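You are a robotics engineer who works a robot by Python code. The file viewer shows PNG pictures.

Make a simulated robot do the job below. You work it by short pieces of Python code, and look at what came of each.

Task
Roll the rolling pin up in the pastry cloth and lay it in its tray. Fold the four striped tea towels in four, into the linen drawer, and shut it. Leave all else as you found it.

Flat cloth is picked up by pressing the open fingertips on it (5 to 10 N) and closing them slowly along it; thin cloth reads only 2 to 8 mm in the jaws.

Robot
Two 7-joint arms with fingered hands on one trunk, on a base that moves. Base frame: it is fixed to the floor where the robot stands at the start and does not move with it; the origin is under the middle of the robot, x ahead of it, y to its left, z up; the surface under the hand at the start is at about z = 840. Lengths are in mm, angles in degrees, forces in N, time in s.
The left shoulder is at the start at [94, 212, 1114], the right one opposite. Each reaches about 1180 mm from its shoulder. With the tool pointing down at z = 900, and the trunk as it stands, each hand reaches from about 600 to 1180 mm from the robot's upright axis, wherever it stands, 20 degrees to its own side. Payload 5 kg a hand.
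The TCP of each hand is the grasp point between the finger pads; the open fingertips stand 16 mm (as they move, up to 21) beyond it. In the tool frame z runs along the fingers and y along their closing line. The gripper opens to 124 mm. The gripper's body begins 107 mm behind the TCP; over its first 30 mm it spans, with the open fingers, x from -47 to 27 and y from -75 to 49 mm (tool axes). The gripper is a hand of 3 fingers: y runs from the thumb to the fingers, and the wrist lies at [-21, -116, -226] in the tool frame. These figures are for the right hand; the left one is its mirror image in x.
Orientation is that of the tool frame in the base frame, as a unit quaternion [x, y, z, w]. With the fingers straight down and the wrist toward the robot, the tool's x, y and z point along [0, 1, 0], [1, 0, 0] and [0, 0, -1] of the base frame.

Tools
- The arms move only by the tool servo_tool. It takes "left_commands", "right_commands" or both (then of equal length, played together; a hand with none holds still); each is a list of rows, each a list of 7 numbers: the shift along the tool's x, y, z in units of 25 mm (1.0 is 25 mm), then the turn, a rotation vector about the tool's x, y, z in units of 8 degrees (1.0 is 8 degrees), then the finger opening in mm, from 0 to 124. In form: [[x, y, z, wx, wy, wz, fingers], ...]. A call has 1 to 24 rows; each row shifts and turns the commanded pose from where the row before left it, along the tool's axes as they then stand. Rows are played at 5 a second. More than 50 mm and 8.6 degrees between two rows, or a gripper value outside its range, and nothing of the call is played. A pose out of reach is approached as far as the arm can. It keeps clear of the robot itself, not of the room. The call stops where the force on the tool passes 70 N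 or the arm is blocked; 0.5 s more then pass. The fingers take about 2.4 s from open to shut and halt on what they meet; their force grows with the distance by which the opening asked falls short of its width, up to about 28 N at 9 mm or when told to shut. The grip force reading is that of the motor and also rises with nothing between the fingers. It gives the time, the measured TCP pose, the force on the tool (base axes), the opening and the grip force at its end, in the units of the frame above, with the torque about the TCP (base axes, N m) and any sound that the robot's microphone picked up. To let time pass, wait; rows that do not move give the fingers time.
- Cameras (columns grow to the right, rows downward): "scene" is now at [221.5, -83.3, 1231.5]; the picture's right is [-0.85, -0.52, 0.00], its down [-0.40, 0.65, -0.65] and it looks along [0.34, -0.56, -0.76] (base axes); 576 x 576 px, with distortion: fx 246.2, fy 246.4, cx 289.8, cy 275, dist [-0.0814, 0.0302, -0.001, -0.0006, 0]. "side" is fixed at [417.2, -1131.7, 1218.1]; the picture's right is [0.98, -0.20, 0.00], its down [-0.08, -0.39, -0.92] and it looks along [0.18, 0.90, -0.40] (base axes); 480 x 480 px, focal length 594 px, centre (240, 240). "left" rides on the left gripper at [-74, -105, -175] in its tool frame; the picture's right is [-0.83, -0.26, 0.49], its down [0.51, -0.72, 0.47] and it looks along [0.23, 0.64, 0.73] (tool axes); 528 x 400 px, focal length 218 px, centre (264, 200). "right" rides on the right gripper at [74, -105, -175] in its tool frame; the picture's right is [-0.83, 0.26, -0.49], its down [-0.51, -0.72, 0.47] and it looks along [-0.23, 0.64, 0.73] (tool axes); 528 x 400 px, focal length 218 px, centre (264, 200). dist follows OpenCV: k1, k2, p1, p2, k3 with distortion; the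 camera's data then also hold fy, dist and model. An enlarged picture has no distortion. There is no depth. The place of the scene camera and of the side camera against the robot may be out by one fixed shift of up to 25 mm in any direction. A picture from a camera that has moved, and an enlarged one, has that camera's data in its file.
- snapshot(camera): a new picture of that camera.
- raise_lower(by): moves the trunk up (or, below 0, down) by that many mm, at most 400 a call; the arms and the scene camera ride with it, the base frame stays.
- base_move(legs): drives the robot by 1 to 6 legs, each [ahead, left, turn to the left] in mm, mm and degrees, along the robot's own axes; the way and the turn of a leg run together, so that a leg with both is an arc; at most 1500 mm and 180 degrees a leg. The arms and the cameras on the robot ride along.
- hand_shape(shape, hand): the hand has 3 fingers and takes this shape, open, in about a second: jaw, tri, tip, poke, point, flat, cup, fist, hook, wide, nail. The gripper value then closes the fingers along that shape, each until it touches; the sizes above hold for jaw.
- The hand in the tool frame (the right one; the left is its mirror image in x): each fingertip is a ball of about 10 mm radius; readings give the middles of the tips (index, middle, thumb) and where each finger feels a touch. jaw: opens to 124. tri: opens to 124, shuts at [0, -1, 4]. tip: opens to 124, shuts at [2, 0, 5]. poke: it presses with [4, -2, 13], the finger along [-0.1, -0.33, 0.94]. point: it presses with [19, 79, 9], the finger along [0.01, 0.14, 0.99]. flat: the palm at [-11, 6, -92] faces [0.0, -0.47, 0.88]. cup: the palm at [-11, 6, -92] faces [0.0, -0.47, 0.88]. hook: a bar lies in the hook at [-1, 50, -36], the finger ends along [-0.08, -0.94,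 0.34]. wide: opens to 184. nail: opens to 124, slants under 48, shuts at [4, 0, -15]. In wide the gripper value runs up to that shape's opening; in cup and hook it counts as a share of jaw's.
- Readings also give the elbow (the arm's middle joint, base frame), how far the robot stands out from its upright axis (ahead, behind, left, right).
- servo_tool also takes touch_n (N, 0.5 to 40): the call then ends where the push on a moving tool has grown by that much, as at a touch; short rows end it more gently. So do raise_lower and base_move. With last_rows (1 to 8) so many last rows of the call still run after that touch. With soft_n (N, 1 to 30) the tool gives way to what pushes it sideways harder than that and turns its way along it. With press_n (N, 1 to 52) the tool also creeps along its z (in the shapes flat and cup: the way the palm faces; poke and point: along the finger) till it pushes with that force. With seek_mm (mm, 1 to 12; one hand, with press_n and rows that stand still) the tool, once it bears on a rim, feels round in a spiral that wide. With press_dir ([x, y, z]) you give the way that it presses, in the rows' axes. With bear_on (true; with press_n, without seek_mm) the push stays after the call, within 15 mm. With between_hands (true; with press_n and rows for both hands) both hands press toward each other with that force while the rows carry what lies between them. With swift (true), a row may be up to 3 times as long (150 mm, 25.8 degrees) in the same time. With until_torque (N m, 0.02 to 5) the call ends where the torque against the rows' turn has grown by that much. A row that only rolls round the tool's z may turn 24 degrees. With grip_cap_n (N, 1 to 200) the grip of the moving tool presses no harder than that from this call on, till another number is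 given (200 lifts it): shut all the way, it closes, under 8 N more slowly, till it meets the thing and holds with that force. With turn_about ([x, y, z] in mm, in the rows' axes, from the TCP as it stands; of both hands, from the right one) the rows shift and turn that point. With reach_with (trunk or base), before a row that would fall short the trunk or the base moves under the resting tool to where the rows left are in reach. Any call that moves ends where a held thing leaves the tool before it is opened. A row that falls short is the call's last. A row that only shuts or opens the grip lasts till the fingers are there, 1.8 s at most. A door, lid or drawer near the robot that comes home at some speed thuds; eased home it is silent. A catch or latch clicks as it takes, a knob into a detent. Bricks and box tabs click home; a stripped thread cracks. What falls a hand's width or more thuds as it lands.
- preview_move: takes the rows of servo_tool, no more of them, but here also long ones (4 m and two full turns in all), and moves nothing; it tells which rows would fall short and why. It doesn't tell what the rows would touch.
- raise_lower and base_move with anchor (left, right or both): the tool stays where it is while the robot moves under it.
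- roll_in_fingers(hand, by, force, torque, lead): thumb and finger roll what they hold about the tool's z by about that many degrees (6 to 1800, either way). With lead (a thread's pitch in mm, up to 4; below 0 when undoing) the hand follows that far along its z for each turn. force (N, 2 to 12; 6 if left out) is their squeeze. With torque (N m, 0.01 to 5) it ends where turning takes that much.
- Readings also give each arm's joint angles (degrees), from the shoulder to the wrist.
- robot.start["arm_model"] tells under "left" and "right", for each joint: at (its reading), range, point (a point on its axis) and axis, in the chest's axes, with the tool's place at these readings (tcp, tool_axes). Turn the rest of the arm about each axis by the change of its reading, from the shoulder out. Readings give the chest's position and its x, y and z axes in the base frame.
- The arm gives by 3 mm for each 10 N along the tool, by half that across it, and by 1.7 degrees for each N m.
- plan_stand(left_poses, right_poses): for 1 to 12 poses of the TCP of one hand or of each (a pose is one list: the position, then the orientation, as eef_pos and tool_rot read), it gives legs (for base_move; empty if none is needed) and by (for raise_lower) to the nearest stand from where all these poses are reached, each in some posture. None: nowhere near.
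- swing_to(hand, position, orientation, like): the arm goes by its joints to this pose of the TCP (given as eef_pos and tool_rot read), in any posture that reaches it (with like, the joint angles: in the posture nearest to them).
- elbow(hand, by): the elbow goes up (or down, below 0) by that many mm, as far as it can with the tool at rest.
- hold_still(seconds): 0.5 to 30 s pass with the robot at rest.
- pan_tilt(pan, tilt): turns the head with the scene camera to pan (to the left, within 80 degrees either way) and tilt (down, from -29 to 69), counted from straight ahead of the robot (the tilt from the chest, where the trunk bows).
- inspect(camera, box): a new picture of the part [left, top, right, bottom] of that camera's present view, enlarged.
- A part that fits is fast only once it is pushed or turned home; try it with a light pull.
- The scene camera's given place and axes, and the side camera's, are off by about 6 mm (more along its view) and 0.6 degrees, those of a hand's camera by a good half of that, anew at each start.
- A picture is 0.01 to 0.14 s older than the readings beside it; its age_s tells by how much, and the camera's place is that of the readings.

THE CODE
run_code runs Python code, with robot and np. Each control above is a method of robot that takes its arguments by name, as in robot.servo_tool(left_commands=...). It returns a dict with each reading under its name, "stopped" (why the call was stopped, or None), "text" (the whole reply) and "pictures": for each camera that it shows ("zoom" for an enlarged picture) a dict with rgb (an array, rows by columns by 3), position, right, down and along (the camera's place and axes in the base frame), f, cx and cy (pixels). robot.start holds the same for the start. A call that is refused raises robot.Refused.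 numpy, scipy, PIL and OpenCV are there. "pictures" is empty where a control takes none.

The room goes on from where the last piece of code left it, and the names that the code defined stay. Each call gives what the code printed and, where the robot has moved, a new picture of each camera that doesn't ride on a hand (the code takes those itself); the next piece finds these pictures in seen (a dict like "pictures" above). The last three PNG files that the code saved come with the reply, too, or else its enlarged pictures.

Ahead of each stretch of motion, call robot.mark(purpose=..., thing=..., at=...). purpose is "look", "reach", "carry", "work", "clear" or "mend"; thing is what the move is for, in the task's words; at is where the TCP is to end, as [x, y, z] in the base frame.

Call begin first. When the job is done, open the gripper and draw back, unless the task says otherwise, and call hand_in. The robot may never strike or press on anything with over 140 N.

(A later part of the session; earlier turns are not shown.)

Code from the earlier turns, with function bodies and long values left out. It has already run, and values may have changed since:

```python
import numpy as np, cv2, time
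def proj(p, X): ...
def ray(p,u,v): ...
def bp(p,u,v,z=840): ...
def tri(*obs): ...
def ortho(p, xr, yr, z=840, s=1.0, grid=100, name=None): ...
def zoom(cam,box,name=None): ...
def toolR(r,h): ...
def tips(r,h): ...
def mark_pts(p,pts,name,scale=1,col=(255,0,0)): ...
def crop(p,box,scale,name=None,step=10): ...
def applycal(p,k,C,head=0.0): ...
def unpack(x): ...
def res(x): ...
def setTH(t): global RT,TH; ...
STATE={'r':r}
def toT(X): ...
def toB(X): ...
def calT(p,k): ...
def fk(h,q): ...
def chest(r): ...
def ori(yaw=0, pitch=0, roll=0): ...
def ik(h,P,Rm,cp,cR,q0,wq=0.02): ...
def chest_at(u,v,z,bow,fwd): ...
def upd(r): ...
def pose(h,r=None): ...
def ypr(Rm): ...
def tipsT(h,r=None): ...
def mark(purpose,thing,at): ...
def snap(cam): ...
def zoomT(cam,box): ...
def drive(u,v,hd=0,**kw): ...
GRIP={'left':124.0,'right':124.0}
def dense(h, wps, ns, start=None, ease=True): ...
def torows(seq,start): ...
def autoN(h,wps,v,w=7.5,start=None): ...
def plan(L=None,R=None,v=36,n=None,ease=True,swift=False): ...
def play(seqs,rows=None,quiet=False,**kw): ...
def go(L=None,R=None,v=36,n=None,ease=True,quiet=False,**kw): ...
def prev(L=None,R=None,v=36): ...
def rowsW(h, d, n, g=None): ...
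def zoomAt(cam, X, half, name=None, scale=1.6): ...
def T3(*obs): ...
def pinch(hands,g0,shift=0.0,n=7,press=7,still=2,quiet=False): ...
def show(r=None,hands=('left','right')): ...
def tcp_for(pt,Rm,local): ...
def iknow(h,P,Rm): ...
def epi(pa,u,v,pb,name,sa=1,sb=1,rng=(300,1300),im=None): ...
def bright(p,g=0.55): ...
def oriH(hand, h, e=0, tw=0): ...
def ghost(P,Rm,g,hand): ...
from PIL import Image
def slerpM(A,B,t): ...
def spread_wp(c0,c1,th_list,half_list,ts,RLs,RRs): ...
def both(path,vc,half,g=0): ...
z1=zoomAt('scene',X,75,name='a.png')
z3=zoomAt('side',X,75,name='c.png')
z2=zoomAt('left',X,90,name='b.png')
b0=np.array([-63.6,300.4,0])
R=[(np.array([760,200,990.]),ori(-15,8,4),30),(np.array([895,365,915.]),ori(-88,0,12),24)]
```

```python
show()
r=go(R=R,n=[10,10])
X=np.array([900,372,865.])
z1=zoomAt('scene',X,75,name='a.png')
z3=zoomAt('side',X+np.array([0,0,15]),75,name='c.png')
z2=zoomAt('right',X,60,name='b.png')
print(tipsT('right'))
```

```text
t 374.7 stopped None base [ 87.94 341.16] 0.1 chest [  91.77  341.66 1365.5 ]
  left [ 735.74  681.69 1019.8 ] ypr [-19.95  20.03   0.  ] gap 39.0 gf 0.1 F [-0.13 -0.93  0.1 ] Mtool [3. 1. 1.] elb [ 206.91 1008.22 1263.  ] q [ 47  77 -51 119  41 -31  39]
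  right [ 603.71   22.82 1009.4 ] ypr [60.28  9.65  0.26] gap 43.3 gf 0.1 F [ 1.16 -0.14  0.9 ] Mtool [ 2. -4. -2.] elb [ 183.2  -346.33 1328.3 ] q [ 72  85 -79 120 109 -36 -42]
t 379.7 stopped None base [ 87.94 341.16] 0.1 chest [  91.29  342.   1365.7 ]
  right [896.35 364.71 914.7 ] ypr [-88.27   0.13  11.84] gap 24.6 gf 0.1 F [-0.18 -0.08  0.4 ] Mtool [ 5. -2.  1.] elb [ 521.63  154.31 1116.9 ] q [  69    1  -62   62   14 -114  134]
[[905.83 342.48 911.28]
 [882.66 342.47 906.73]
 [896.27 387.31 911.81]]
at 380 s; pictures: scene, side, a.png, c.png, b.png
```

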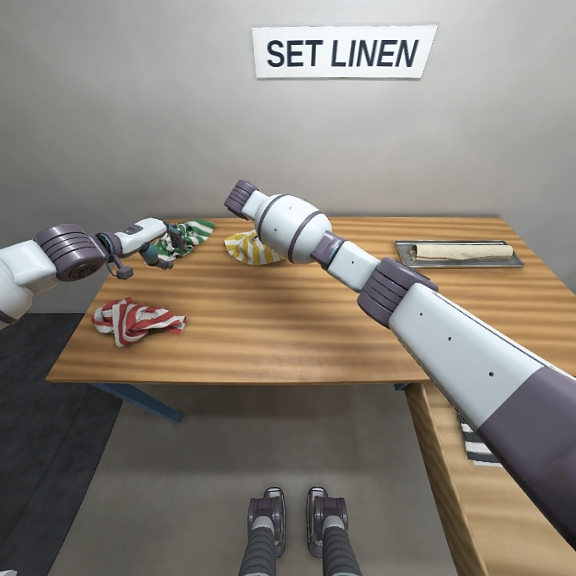

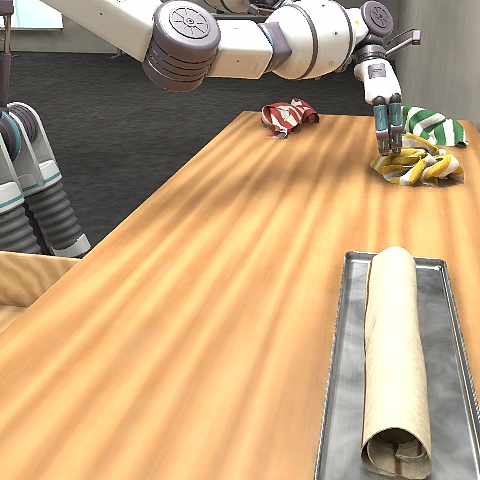

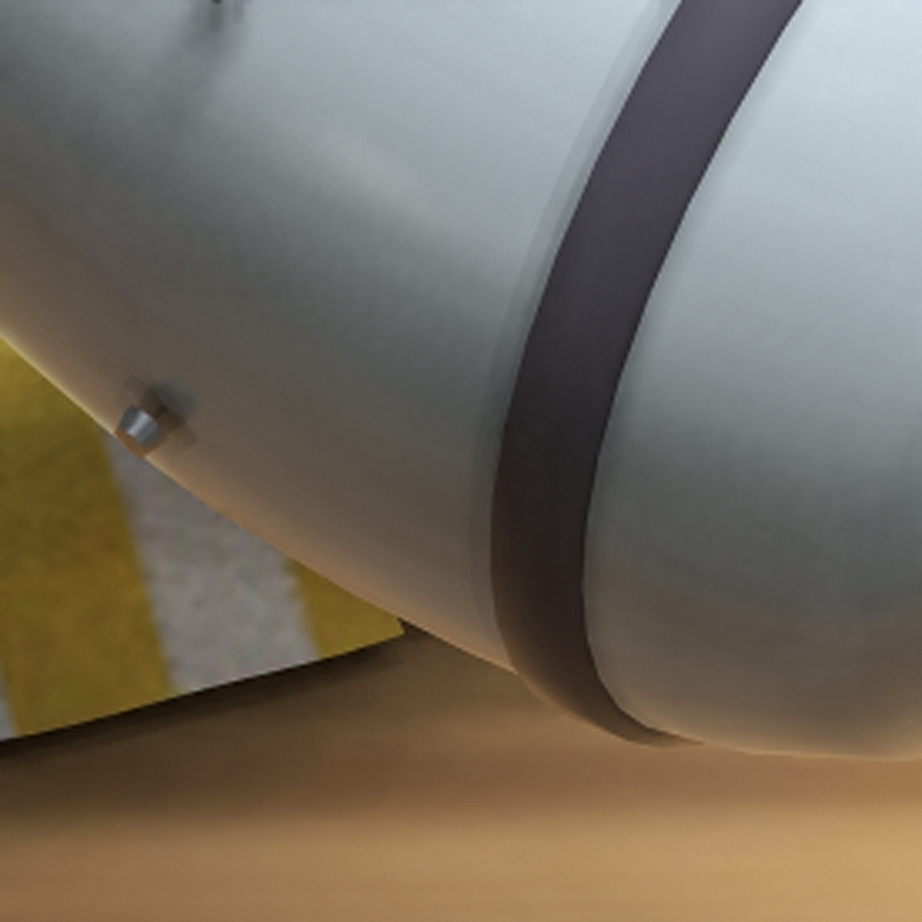

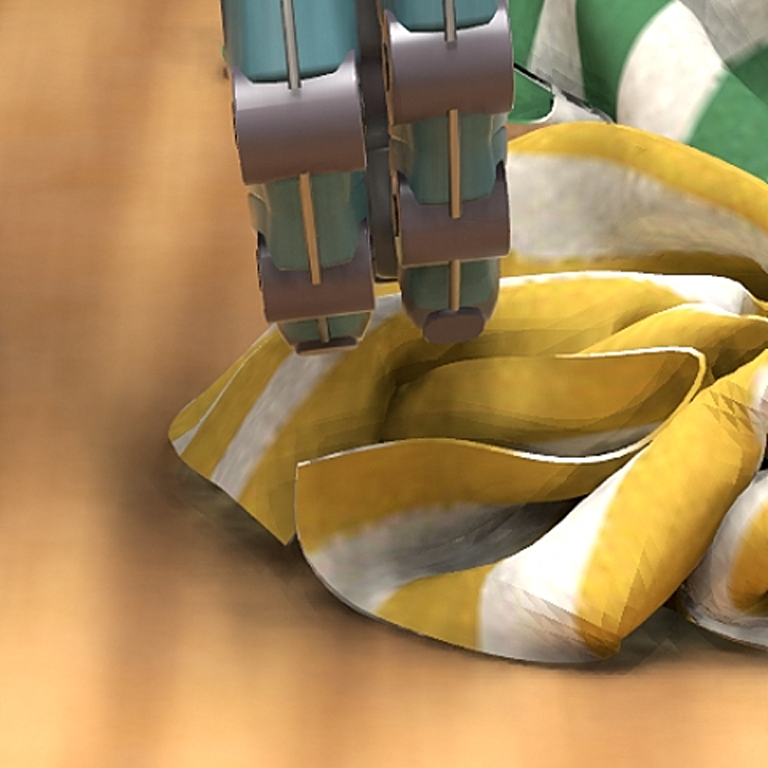

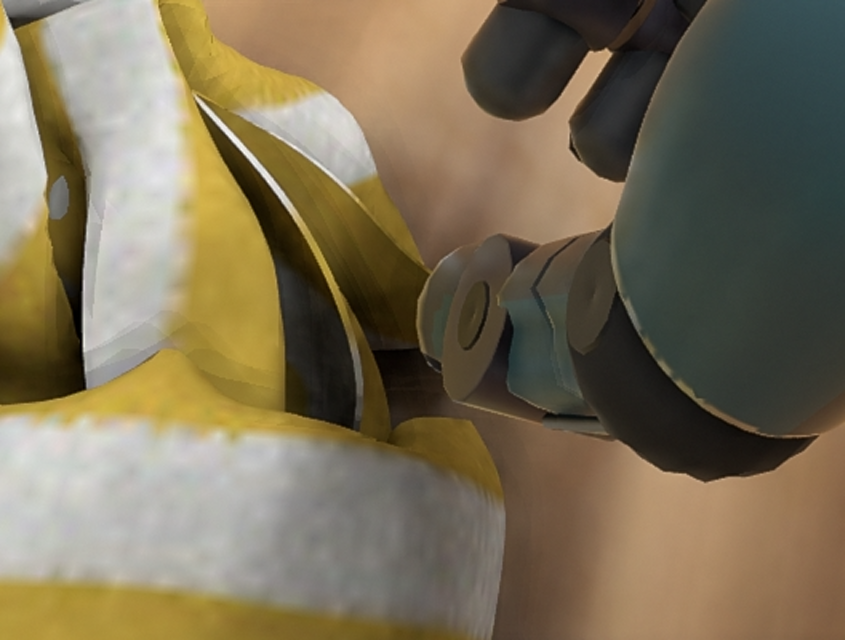

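```python
tp=tipsT('right')
pts=list(tp)+[np.array([882.5,368.5,866]),np.array([911,369,871.]),np.array([882.5,381,845.])]
mark_pts(z3,pts,'c.png',1.6)
z2=zoomAt('left',np.array([895,365,890.]),70,name='b.png')
mark_pts(z2,pts,'b.png',1.6)
```

```text
at 380 s; pictures: c.png, b.png
```

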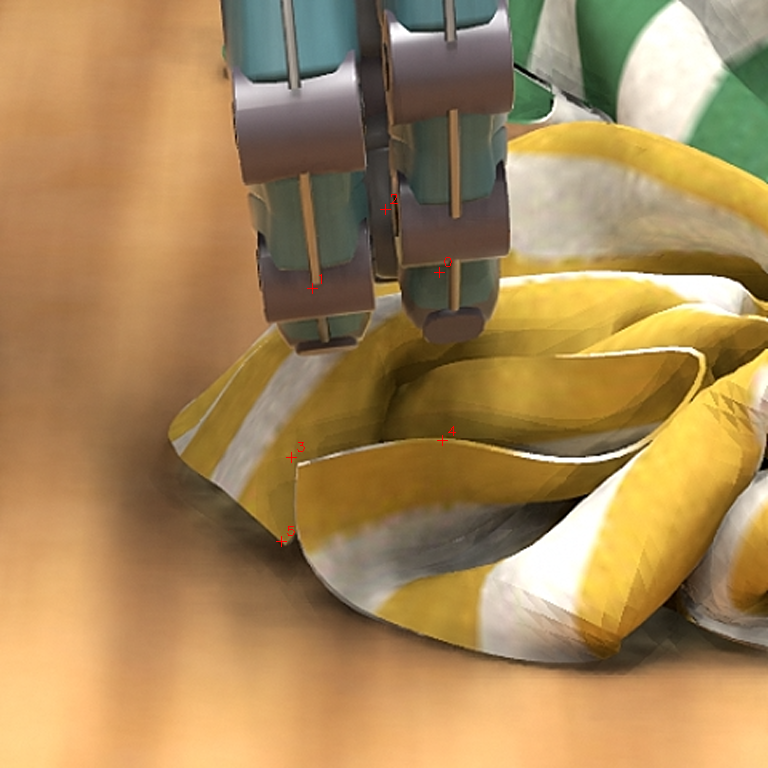

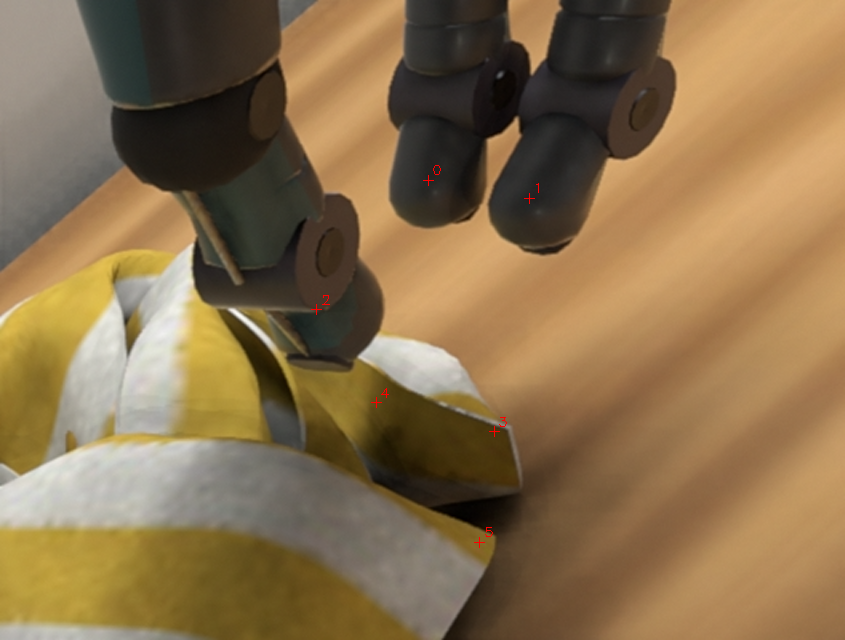

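```python
mark('reach','yellow tea towel corner',[903,367,861])
r=go(R=[(np.array([902,367,880.]),ori(-88,0,12),24),(np.array([903,367,861.]),ori(-88,0,12),24)],n=[2,3])
print(tipsT('right'))
z3=zoomAt('side',np.array([900,367,872.]),75,name='c.png')
z2=zoomAt('left',np.array([895,365,870.]),70,name='b.png')
z1=zoomAt('right',np.array([900,367,860.]),55,name='a.png')
```

```text
t 381.0 stopped None base [ 87.94 341.16] 0.1 chest [  90.31  341.01 1366.1 ]
  right [902.86 369.03 861.4 ] ypr [-87.68   0.12  12.18] gap 24.6 gf 0.2 F [-0.8   0.08  0.8 ] Mtool [ 0.  3. -1.] elb [ 513.81  172.61 1104.2 ] q [  67   -1  -62   55   12 -108  134]
[[912.58 346.9  858.03]
 [889.44 346.65 853.35]
 [902.56 391.63 858.52]]
at 381 s; pictures: scene, side, c.png, b.png, a.png
```

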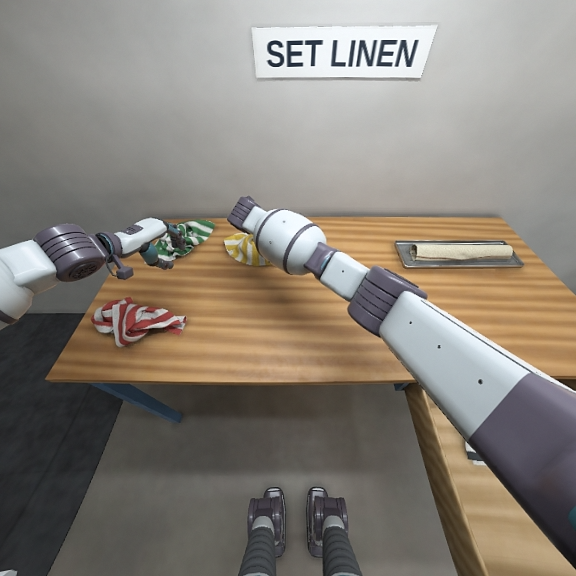

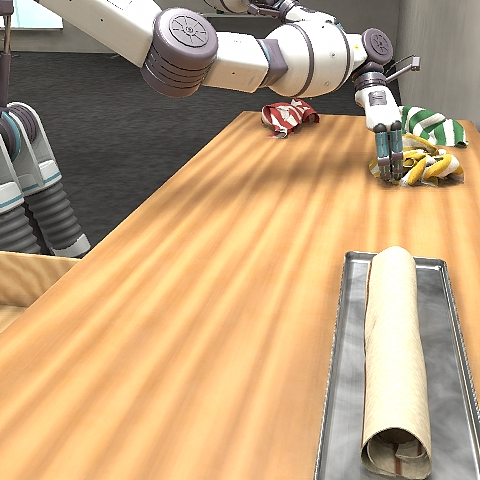

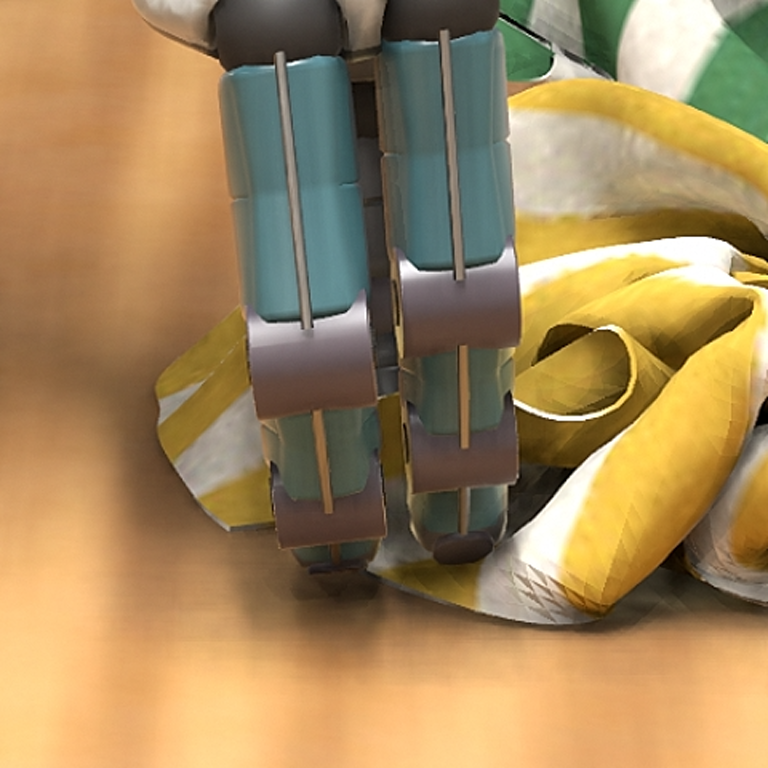

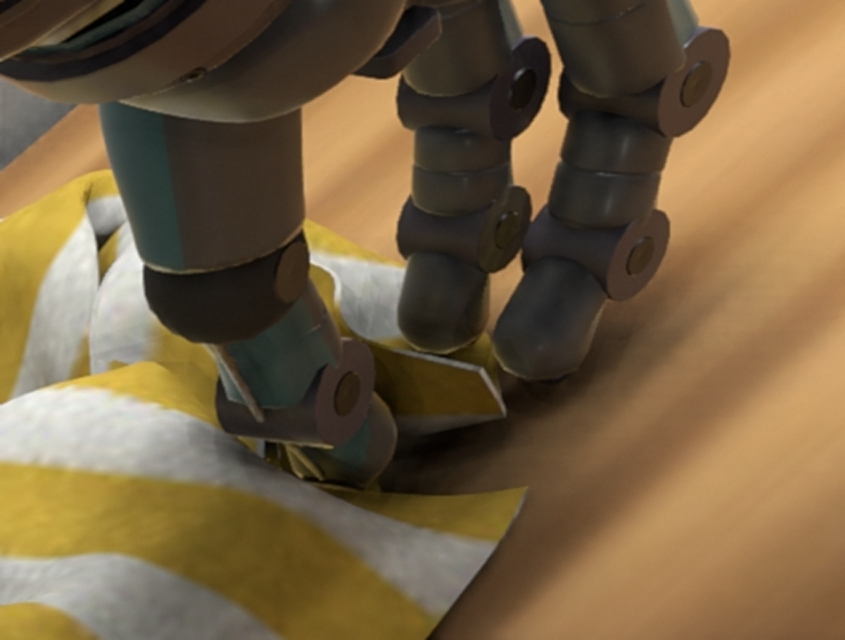

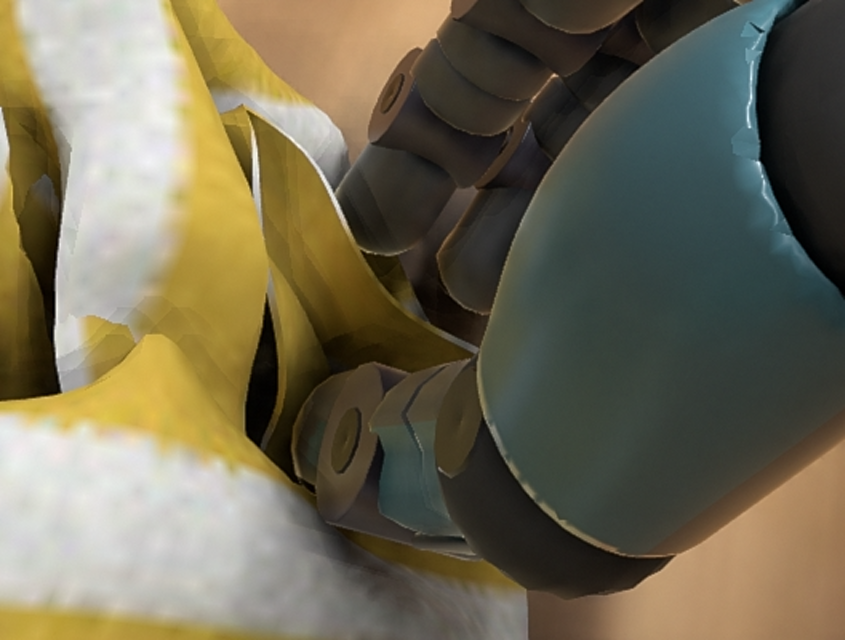

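```python
mark('reach','yellow tea towel corner',[903,367,861])
r=upd(robot.servo_tool(right_commands=[[0,0,0,0,0,0,g] for g in (16,8,0,0,0)],grip_cap_n=15)); GRIP['right']=0.0
show(hands=('right',))
mark('work','yellow tea towel',[880,345,915])
r=go(R=[(np.array([885,350,915.]),ori(-80,0,12),0)],n=[5])
z3=zoomAt('side',np.array([895,360,890.]),85,name='c.png')
z2=zoomAt('left',np.array([890,360,890.]),80,name='b.png')
z1=zoomAt('right',pose('right')[0]+np.array([10,0,-10]),60,name='a.png')
```

```text
t 382.1 stopped stopped in row 2 (right hand): the held thing left the tool; the commanded pose is now the measured one base [ 87.94 341.16] 0.1 chest [  90.35  340.92 1366.1 ]
  right [902.81 368.9  861.5 ] ypr [-87.68   0.12  12.18] gap 12.4 gf 15.0 F [-0.27 -0.12  0.4 ] Mtool [ 1.  3. -5.] elb [ 515.48  170.83 1101.7 ] q [  67   -1  -62   55   12 -108  134]
    left_mean force [0.17, 0.03, 0.19]
    right_mean force [-0.16, -0.04, 0.34]
t 383.7 stopped None base [ 87.94 341.16] 0.1 chest [  90.2   340.75 1366.1 ]
  right [883.87 348.97 916.4 ] ypr [-79.75   0.02  12.26] gap 0.0 gf 6.7 F [-0.41  0.91 -0.5 ] Mtool [-0. -1. -1.] elb [ 511.94  111.68 1096.3 ] q [  66    6  -62   71   12 -113  128]
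at 384 s; pictures: scene, side, c.png, b.png, a.png
```

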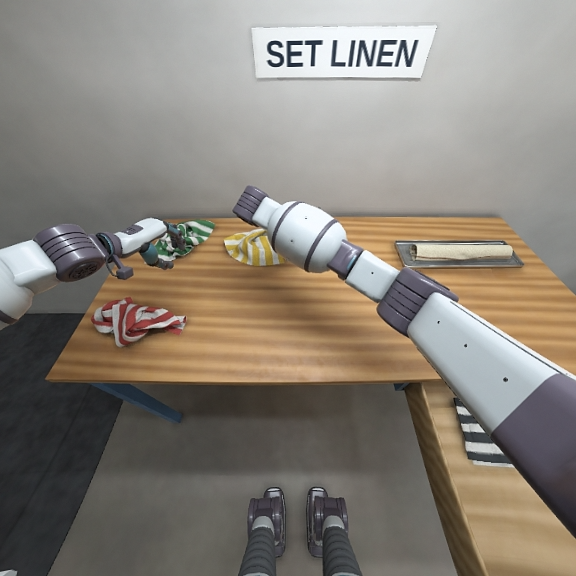

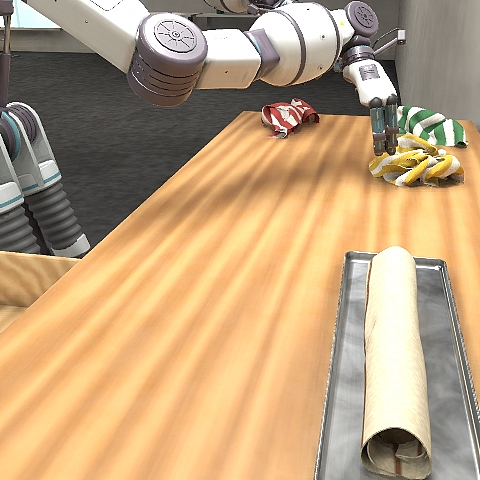

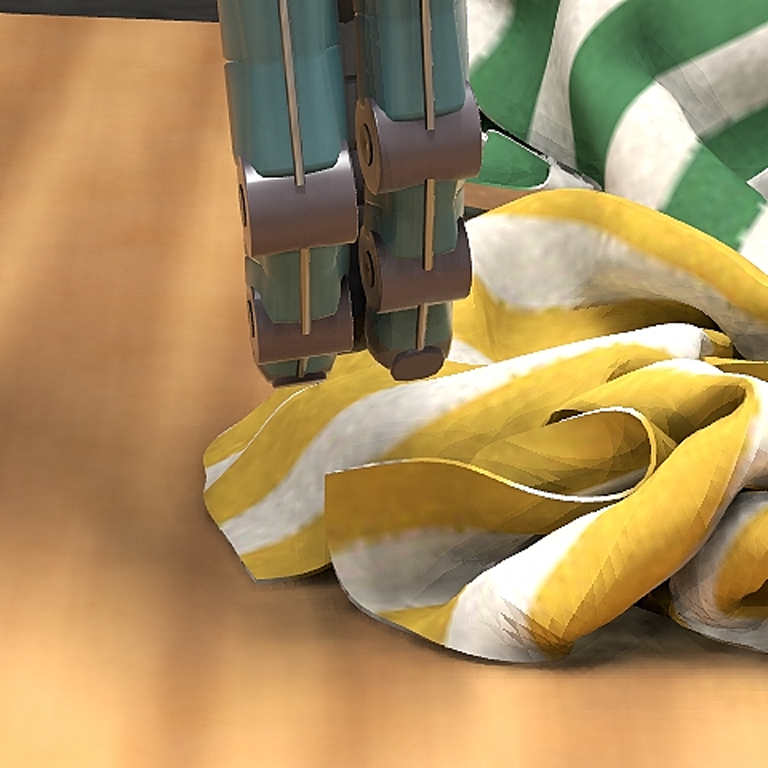

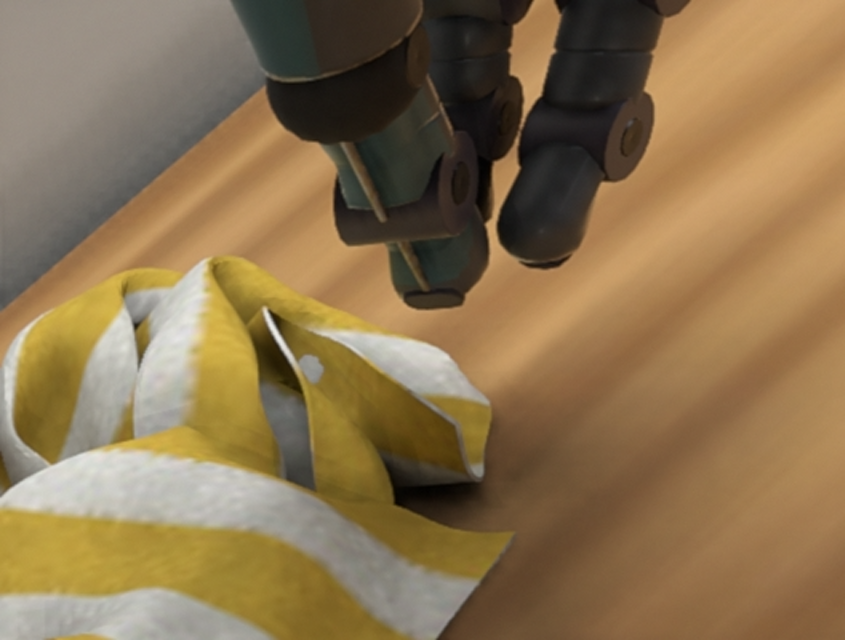

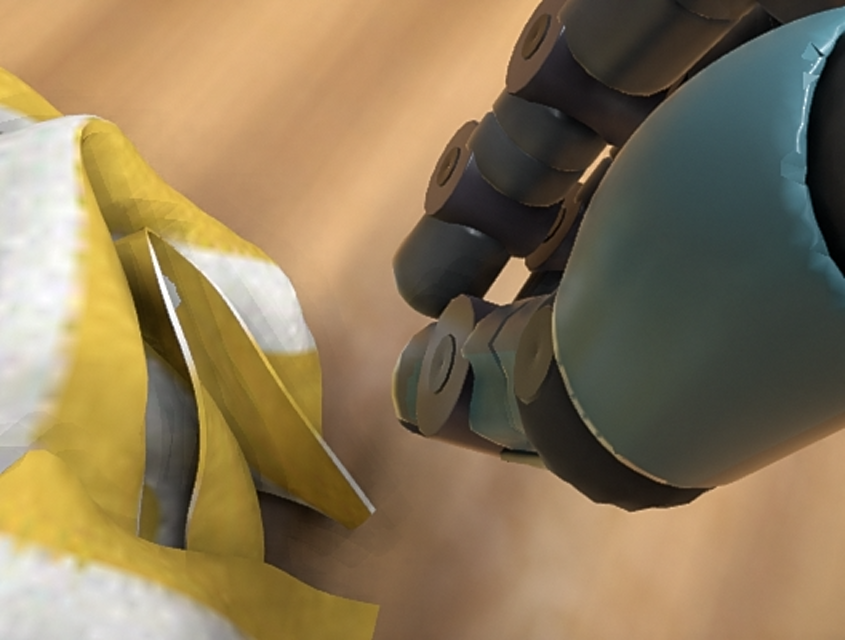

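```python
print('P2',T3((z3,1.6,326,474),(z2,1.6,458,423),(z1,1.6,375,511)))
print('P2 (side+right)',T3((z3,1.6,326,474),(z1,1.6,375,511)))
print('edge',T3((z3,1.6,420,459),(z1,1.6,318,432)))
print('P1',T3((z3,1.6,255,581),(z2,1.6,514,533),(z1,1.6,378,606)))
print(tipsT('right'))
print(STATE['r']['text'][:900])
```

```text
P2 (array([882.43, 368.58, 866.65]), array([1.2, 1. , 0.4]))
P2 (side+right) (array([882.87, 369.17, 867.1 ]), array([0.6, 0.6]))
edge (array([901.88, 363.99, 873.26]), array([1.6, 1.6]))
P1 (array([869.57, 374.97, 838.58]), array([0.7, 0.8, 0.3]))
[[894.88 341.11 913.03]
 [870.63 339.67 908.2 ]
 [882.62 359.21 912.74]]
t: 383.7
left_eef_pos: [948.8, 325.1, 1020.5]
left_tool_rot: [0.906, 0.386, 0.068, 0.16]
left_wrist_force: [-1.1, 0.2, 0.8]
left_moment: [-0.02, -0.02, -0.06]
left_finger_gap: 39.0
left_gripper_force: 0.1
left_shape: jaw
left_fingertips: [[-7.4, 28.4, 5.0], [15.6, 29.3, 4.4], [-0.3, -29.3, 3.8]]
left_joint angles: [46.8, 76.9, -51.5, 118.7, 40.8, -30.6, 39.3]
left_elbow: [599.1, 836.9, 1263.0]
right_eef_pos: [949.4, -40.7, 916.4]
right_tool_rot: [0.987, -0.119, 0.106, 0.013]
right_wrist_force: [0.0, 1.0, -0.5]
right_moment: [0.0, 0.01, 0.01]
right_finger_gap: 0.0
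right_gripper_force: 6.7
right_shape: jaw
right_fingertips: [[8.5, 9.7, 5.3], [-16.1, 6.8, 4.9], [-0.2, -10.3, 3.7]]
right_joint angles: [66.1, 5.9, -62.2, 70.9, 12.2, -112.7, 127.5]
right_elbow: [513.1, -106.2, 1096.3]
right joints allow a turn about the tool's z of: [40.0, -140.0]
trunk travel left (down, up): [-544.0, 19.0]
r
at 384 s; pictures: none, as the robot has not moved
```

```python
mark('mend','yellow tea towel corner',[902,364,861])
r=go(R=[(np.array([900,362,895.]),ori(-90,0,12),24),(np.array([902,363,878.]),ori(-93,0,12),24),(np.array([902,363,861.]),ori(-93,0,12),24)],n=[3,2,3])
def closeh(h,g0,cap=15,step=8):
    gs=list(np.arange(g0-step,0,-step))+[0,0,0]
    for k in range(3):
        r=upd(robot.servo_tool(**{h+'_commands':[[0,0,0,0,0,0,float(g)] for g in gs]},grip_cap_n=cap))
        if not r['stopped']: break
        print('stopped:',r['stopped']); gs=[0,0,0]
    GRIP[h]=0.0
    show(hands=(h,)); print(r[h+'_fingertips']); return r
z2=zoomAt('left',np.array([895,365,870.]),70,name='b.png')
z1=zoomAt('right',np.array([900,365,860.]),55,name='a.png')
z3=zoomAt('side',np.array([900,367,872.]),75,name='c.png')
```

```text
t 385.8 stopped None base [ 87.94 341.16] 0.1 chest [  90.31  341.01 1366.1 ]
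  right [902.27 363.95 859.3 ] ypr [-93.08  -0.09  11.67] gap 23.6 gf 0.0 F [-0.31 -0.03 -0.4 ] Mtool [-1.  0.  3.] elb [ 524.71  180.09 1126.2 ] q [  70   -2  -67   51   20 -108  140]
at 386 s; pictures: scene, side, b.png, a.png, c.png
```

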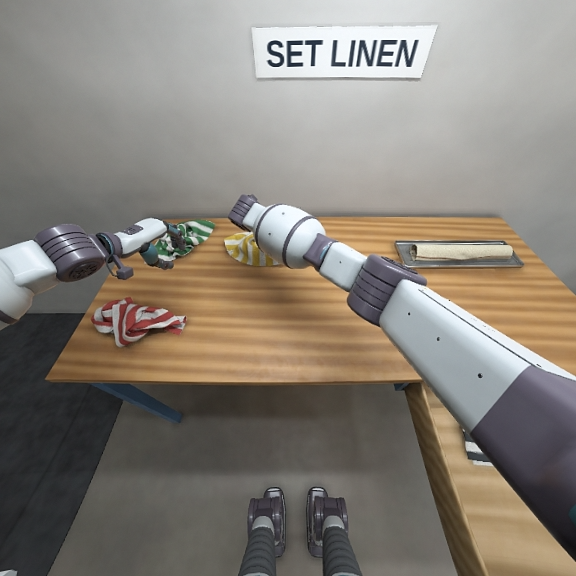

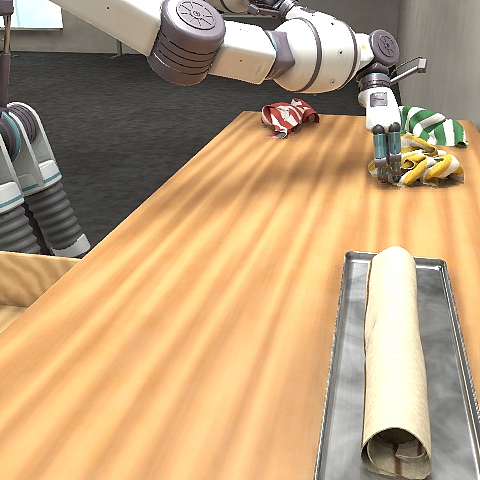

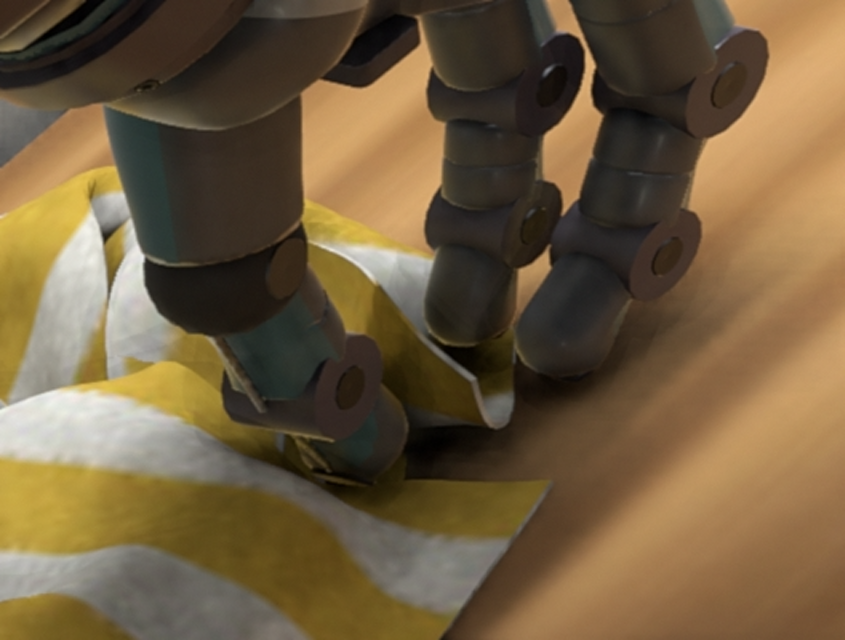

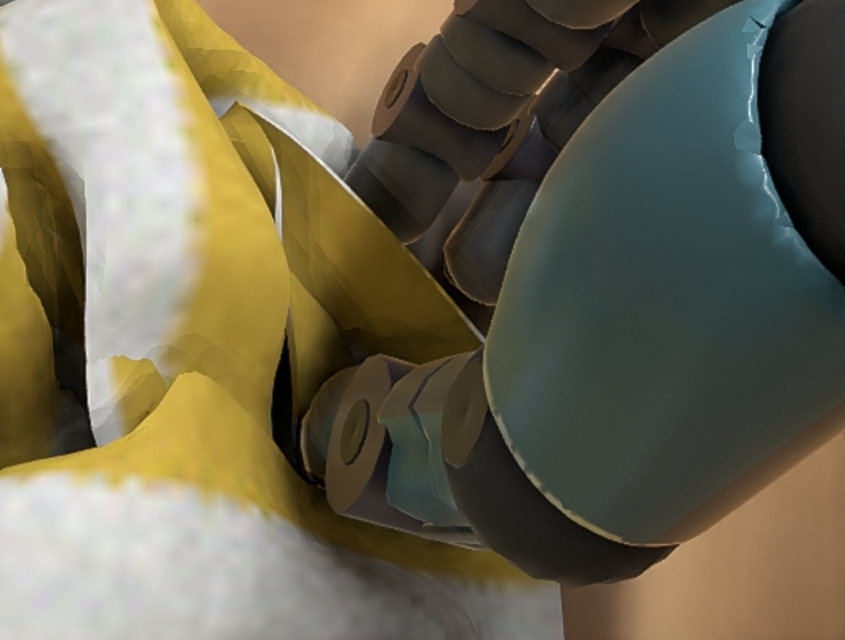

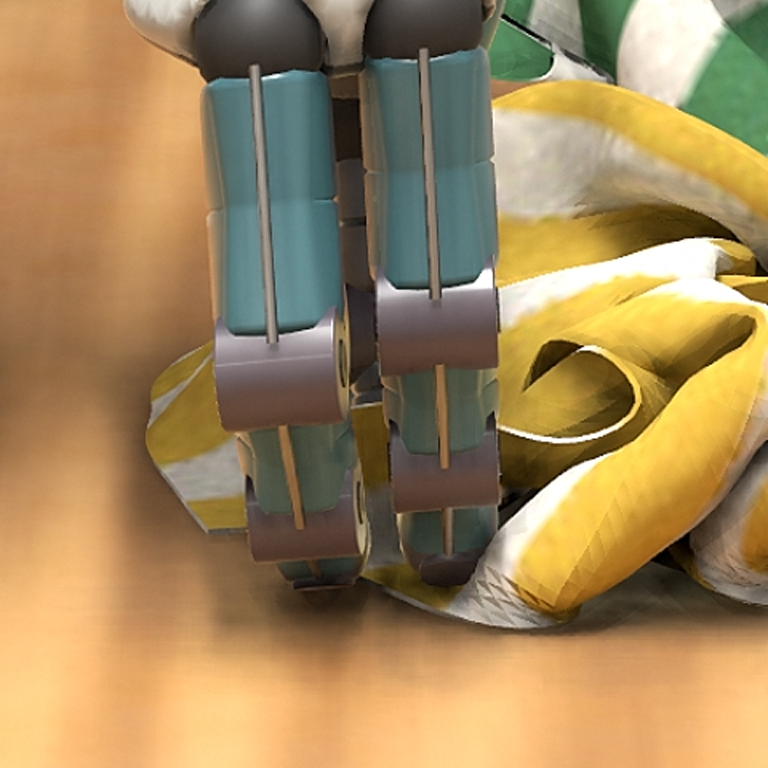

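```python
r=closeh('right',24)
z2=zoomAt('left',np.array([895,365,870.]),70,name='b.png')
z1=zoomAt('right',np.array([900,365,860.]),55,name='a.png')
z3=zoomAt('side',np.array([900,367,872.]),75,name='c.png')
```

```text
stopped: stopped in row 3 (right hand): the held thing left the tool; the commanded pose is now the measured one
t 388.5 stopped None base [ 87.94 341.16] 0.1 chest [  90.31  341.01 1366.2 ]
  right [902.41 364.13 859.7 ] ypr [-93.08  -0.09  11.67] gap 4.1 gf 15.1 F [ 0.29 -0.42  0.1 ] Mtool [-4.  1. -3.] elb [ 526.09  177.75 1126.  ] q [  70   -2  -67   51   20 -108  140]
    left_mean force [-0.21, -0.11, -0.03]
    right_mean force [-0.07, -0.35, 0.42]
[[7.1, 9.9, 3.3], [-15.1, 2.6, 3.6], [1.2, -9.2, 1.3]]
at 389 s; pictures: scene, side, b.png, a.png, c.png
```

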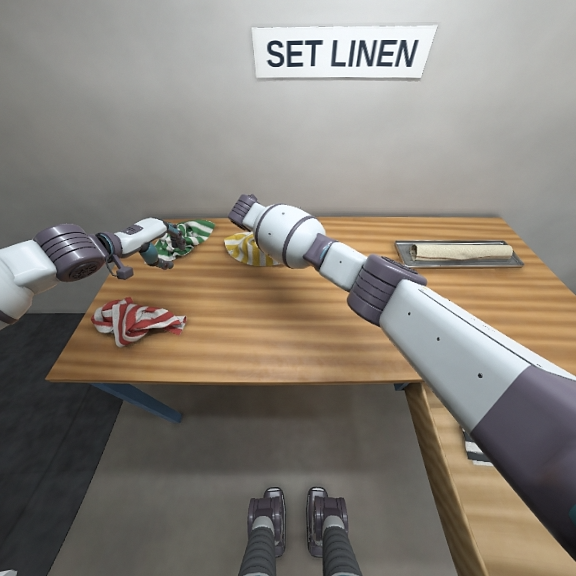

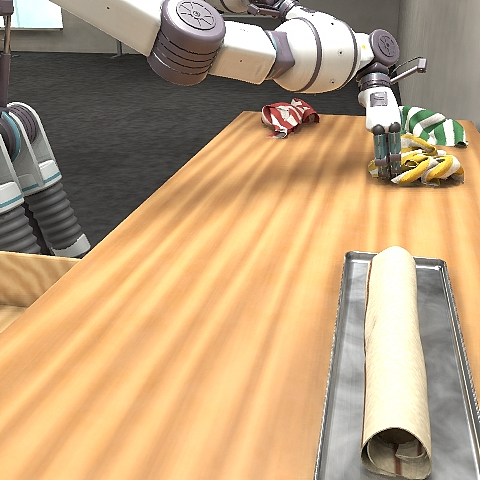

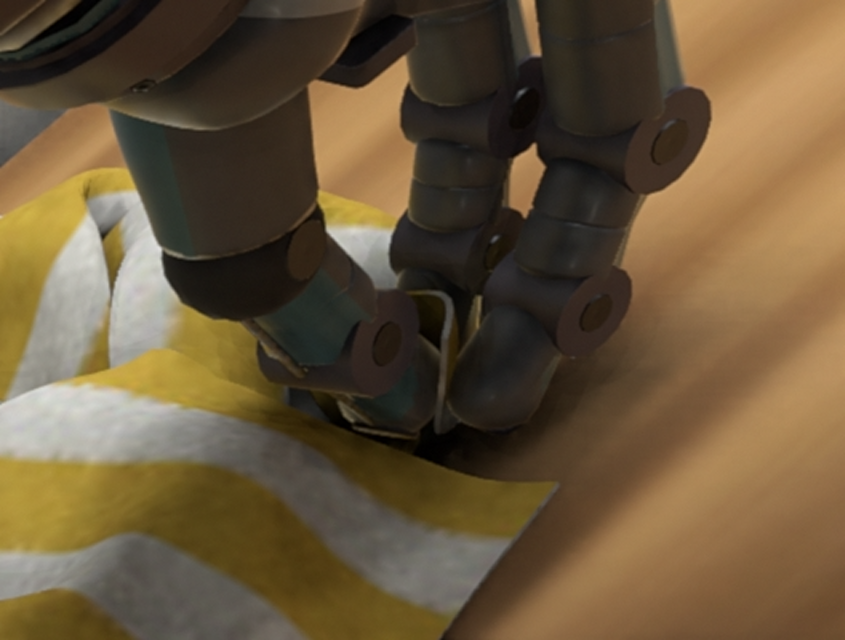

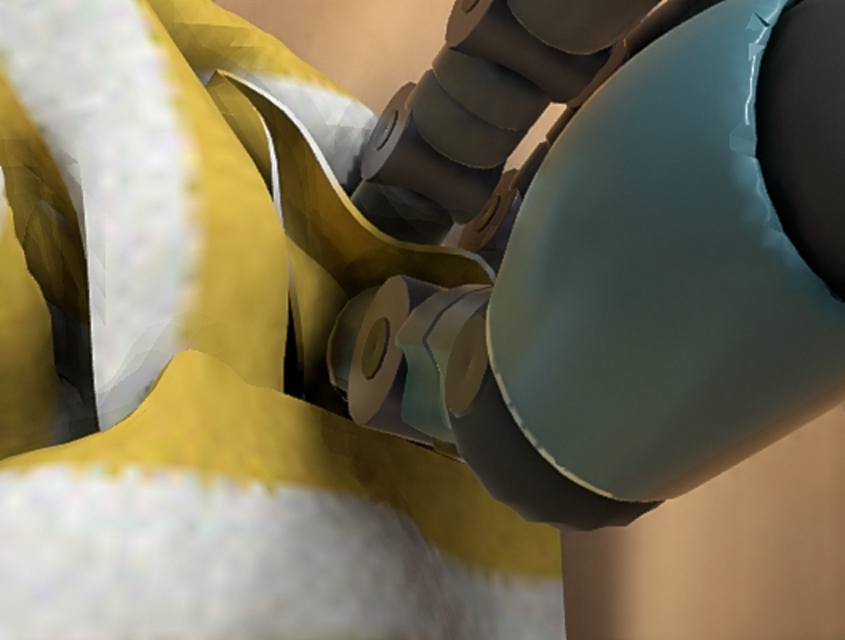

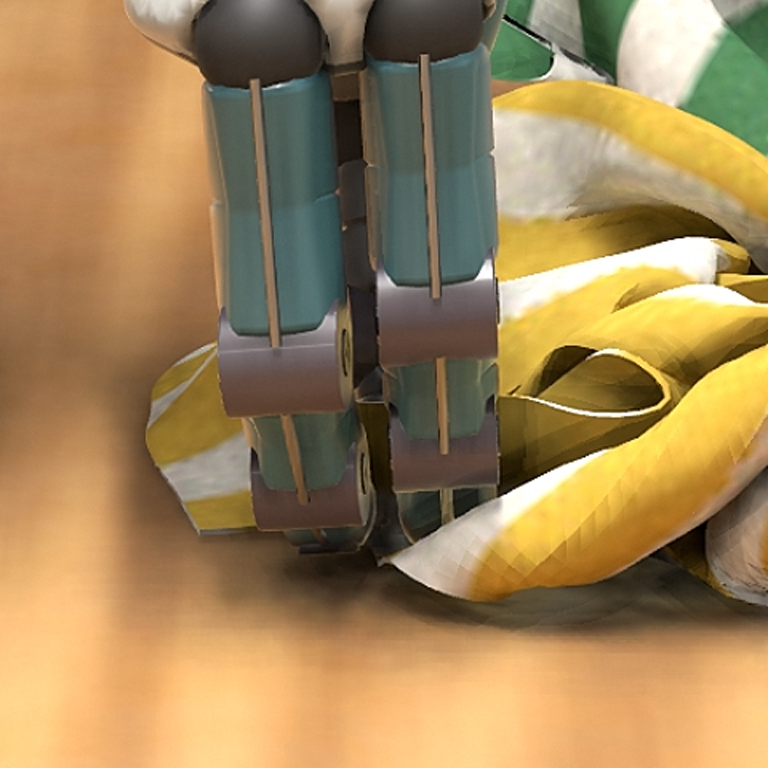

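```python
mark('work','yellow tea towel',[860,300,960])
R=[(np.array([895,352,900.]),ori(-85,0,12),0),(np.array([860,300,960.]),ori(-50,5,8),0)]
print(prev(R=R))
r=go(R=R,n=[3,6])
P=pose('right')[0]
z2=zoomAt('left',P+np.array([10,20,-30]),110,name='b.png')
z1=zoomAt('right',P+np.array([10,0,-20]),70,name='a.png')
z3=zoomAt('side',P+np.array([30,20,-40]),110,name='c.png')
print(r['right_fingertips'])
```

```text
every row is in reach
None
t 391.8 stopped None base [ 87.94 341.16] 0.1 chest [  90.62  341.04 1366.  ]
  right [860.29 300.16 960.9 ] ypr [-50.08   4.93   7.89] gap 2.4 gf 15.2 F [ 0.45 -0.02 -0.1 ] Mtool [-0.  2. -1.] elb [ 520.34  -20.53 1156.1 ] q [  73   22  -75   92   22 -104  111]
[[7.7, 10.0, 3.9], [-15.1, 2.6, 3.6], [0.9, -7.8, 1.1]]
at 393 s; pictures: scene, side, b.png, a.png, c.png
```

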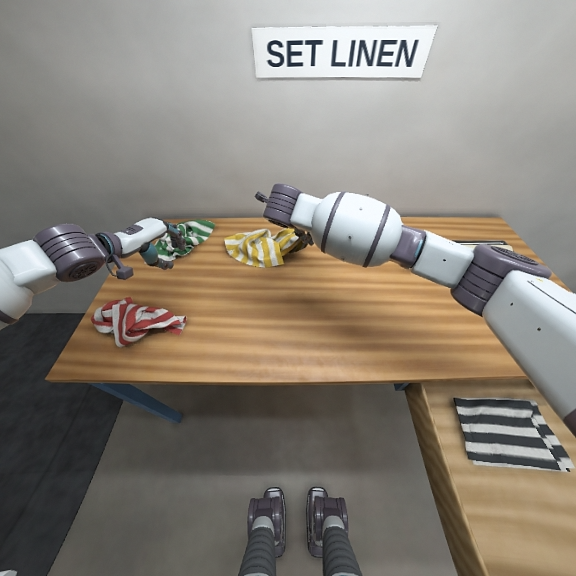

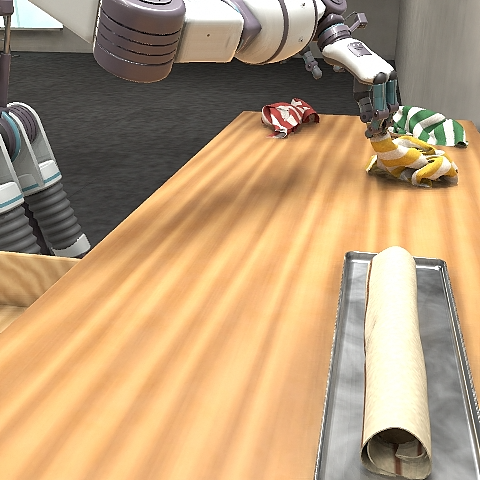

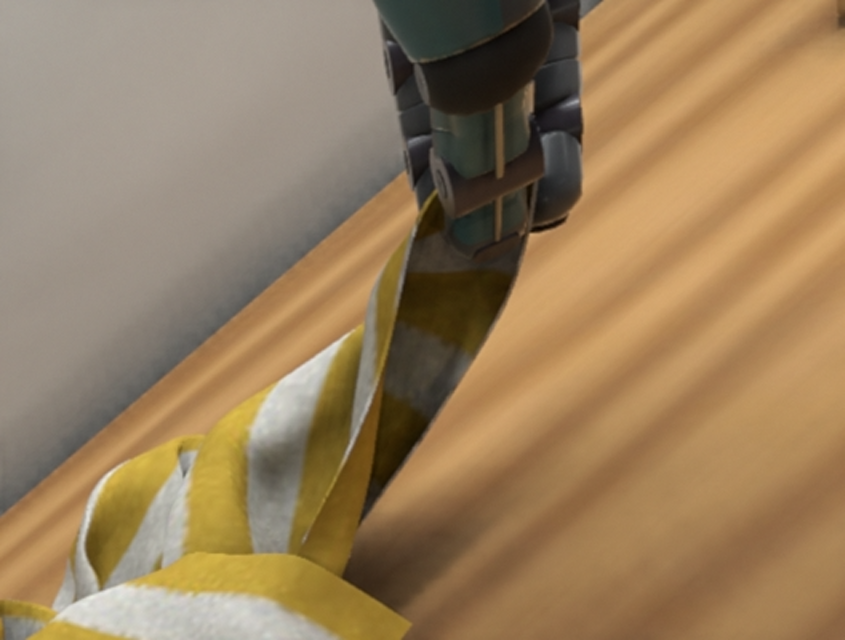

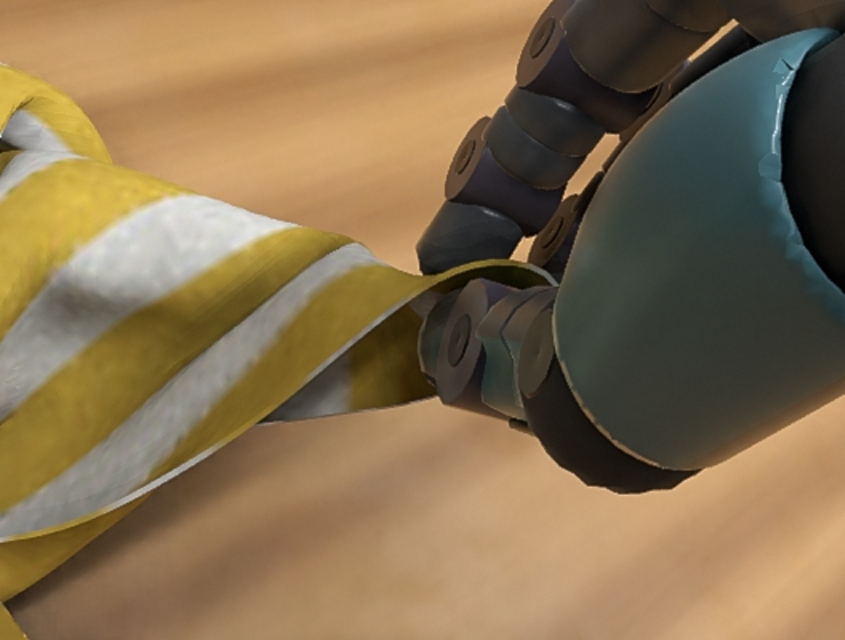

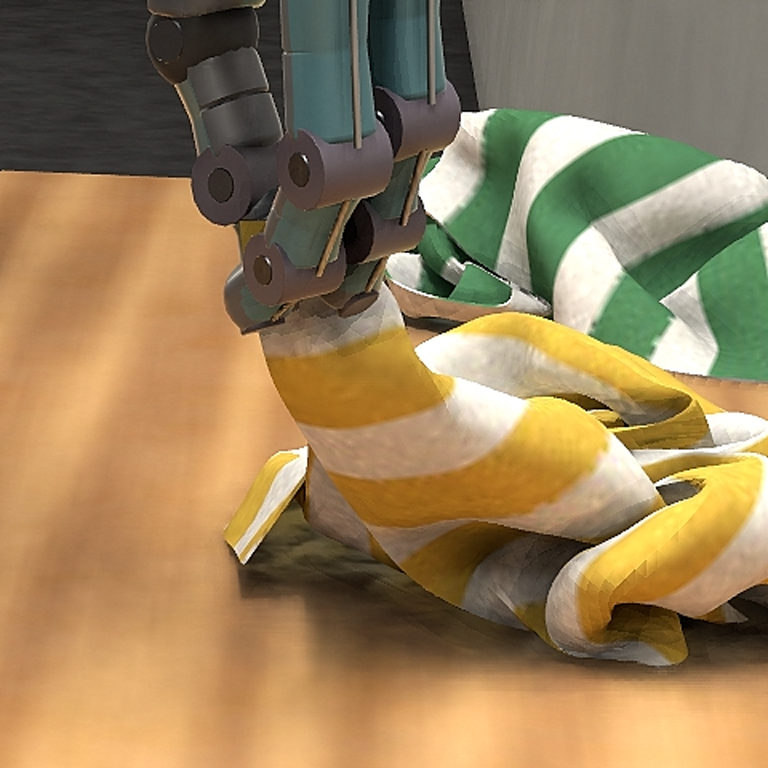

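```python
R=[(np.array([835,320,1100.]),ori(-25,15,4),0),(np.array([795,335,1290.]),ori(10,30,0),0),(np.array([760,330,1440.]),ori(45,38,0),0)]
L=[(np.array([738,660,1020.]),slerpM(ori(-20,20),oriH('left',-75,-5),0.3),36),(np.array([742,600,1012.]),slerpM(ori(-20,20),oriH('left',-75,-5),0.65),36),(np.array([750,530,1005.]),oriH('left',-75,-5),36)]
print(prev(L=L,R=R))
mark('work','yellow tea towel',[760,330,1440])
r=go(L=L,R=R,n=[6,7,7])
r=upd(robot.hold_still(seconds=1.5))
ps=snap('scene'); pl=snap('left'); pd=snap('side')
Image.fromarray(ps['rgb']).resize((1152,1152)).save('a.png')
Image.fromarray(pl['rgb']).resize((1056,800)).save('b.png')
Image.fromarray(pd['rgb']).resize((960,960)).save('c.png')
```

```text
every row is in reach
None
t 401.8 stopped None base [ 87.94 341.16] 0.1 chest [  90.08  341.02 1366.5 ]
  left [ 749.87  528.49 1004.4 ] ypr [ 14.97   0.23 -84.86] gap 36.2 gf 0.0 F [ 0.79 -0.3   0.3 ] Mtool [ 1. -0. -3.] elb [ 180.08  904.98 1041.8 ] q [ 18  49 -26 106 124 -10   9]
  right [ 761.99  328.2  1438.3 ] ypr [45.24 38.11 -0.1 ] gap 2.1 gf 15.1 F [-0.64 -0.28 -0.2 ] Mtool [-1. -0. -2.] elb [ 439.08 -219.6  1377.3 ] q [101  51 -65 118  67 -44  34]
at 404 s; pictures: scene, side, a.png, b.png, c.png
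```

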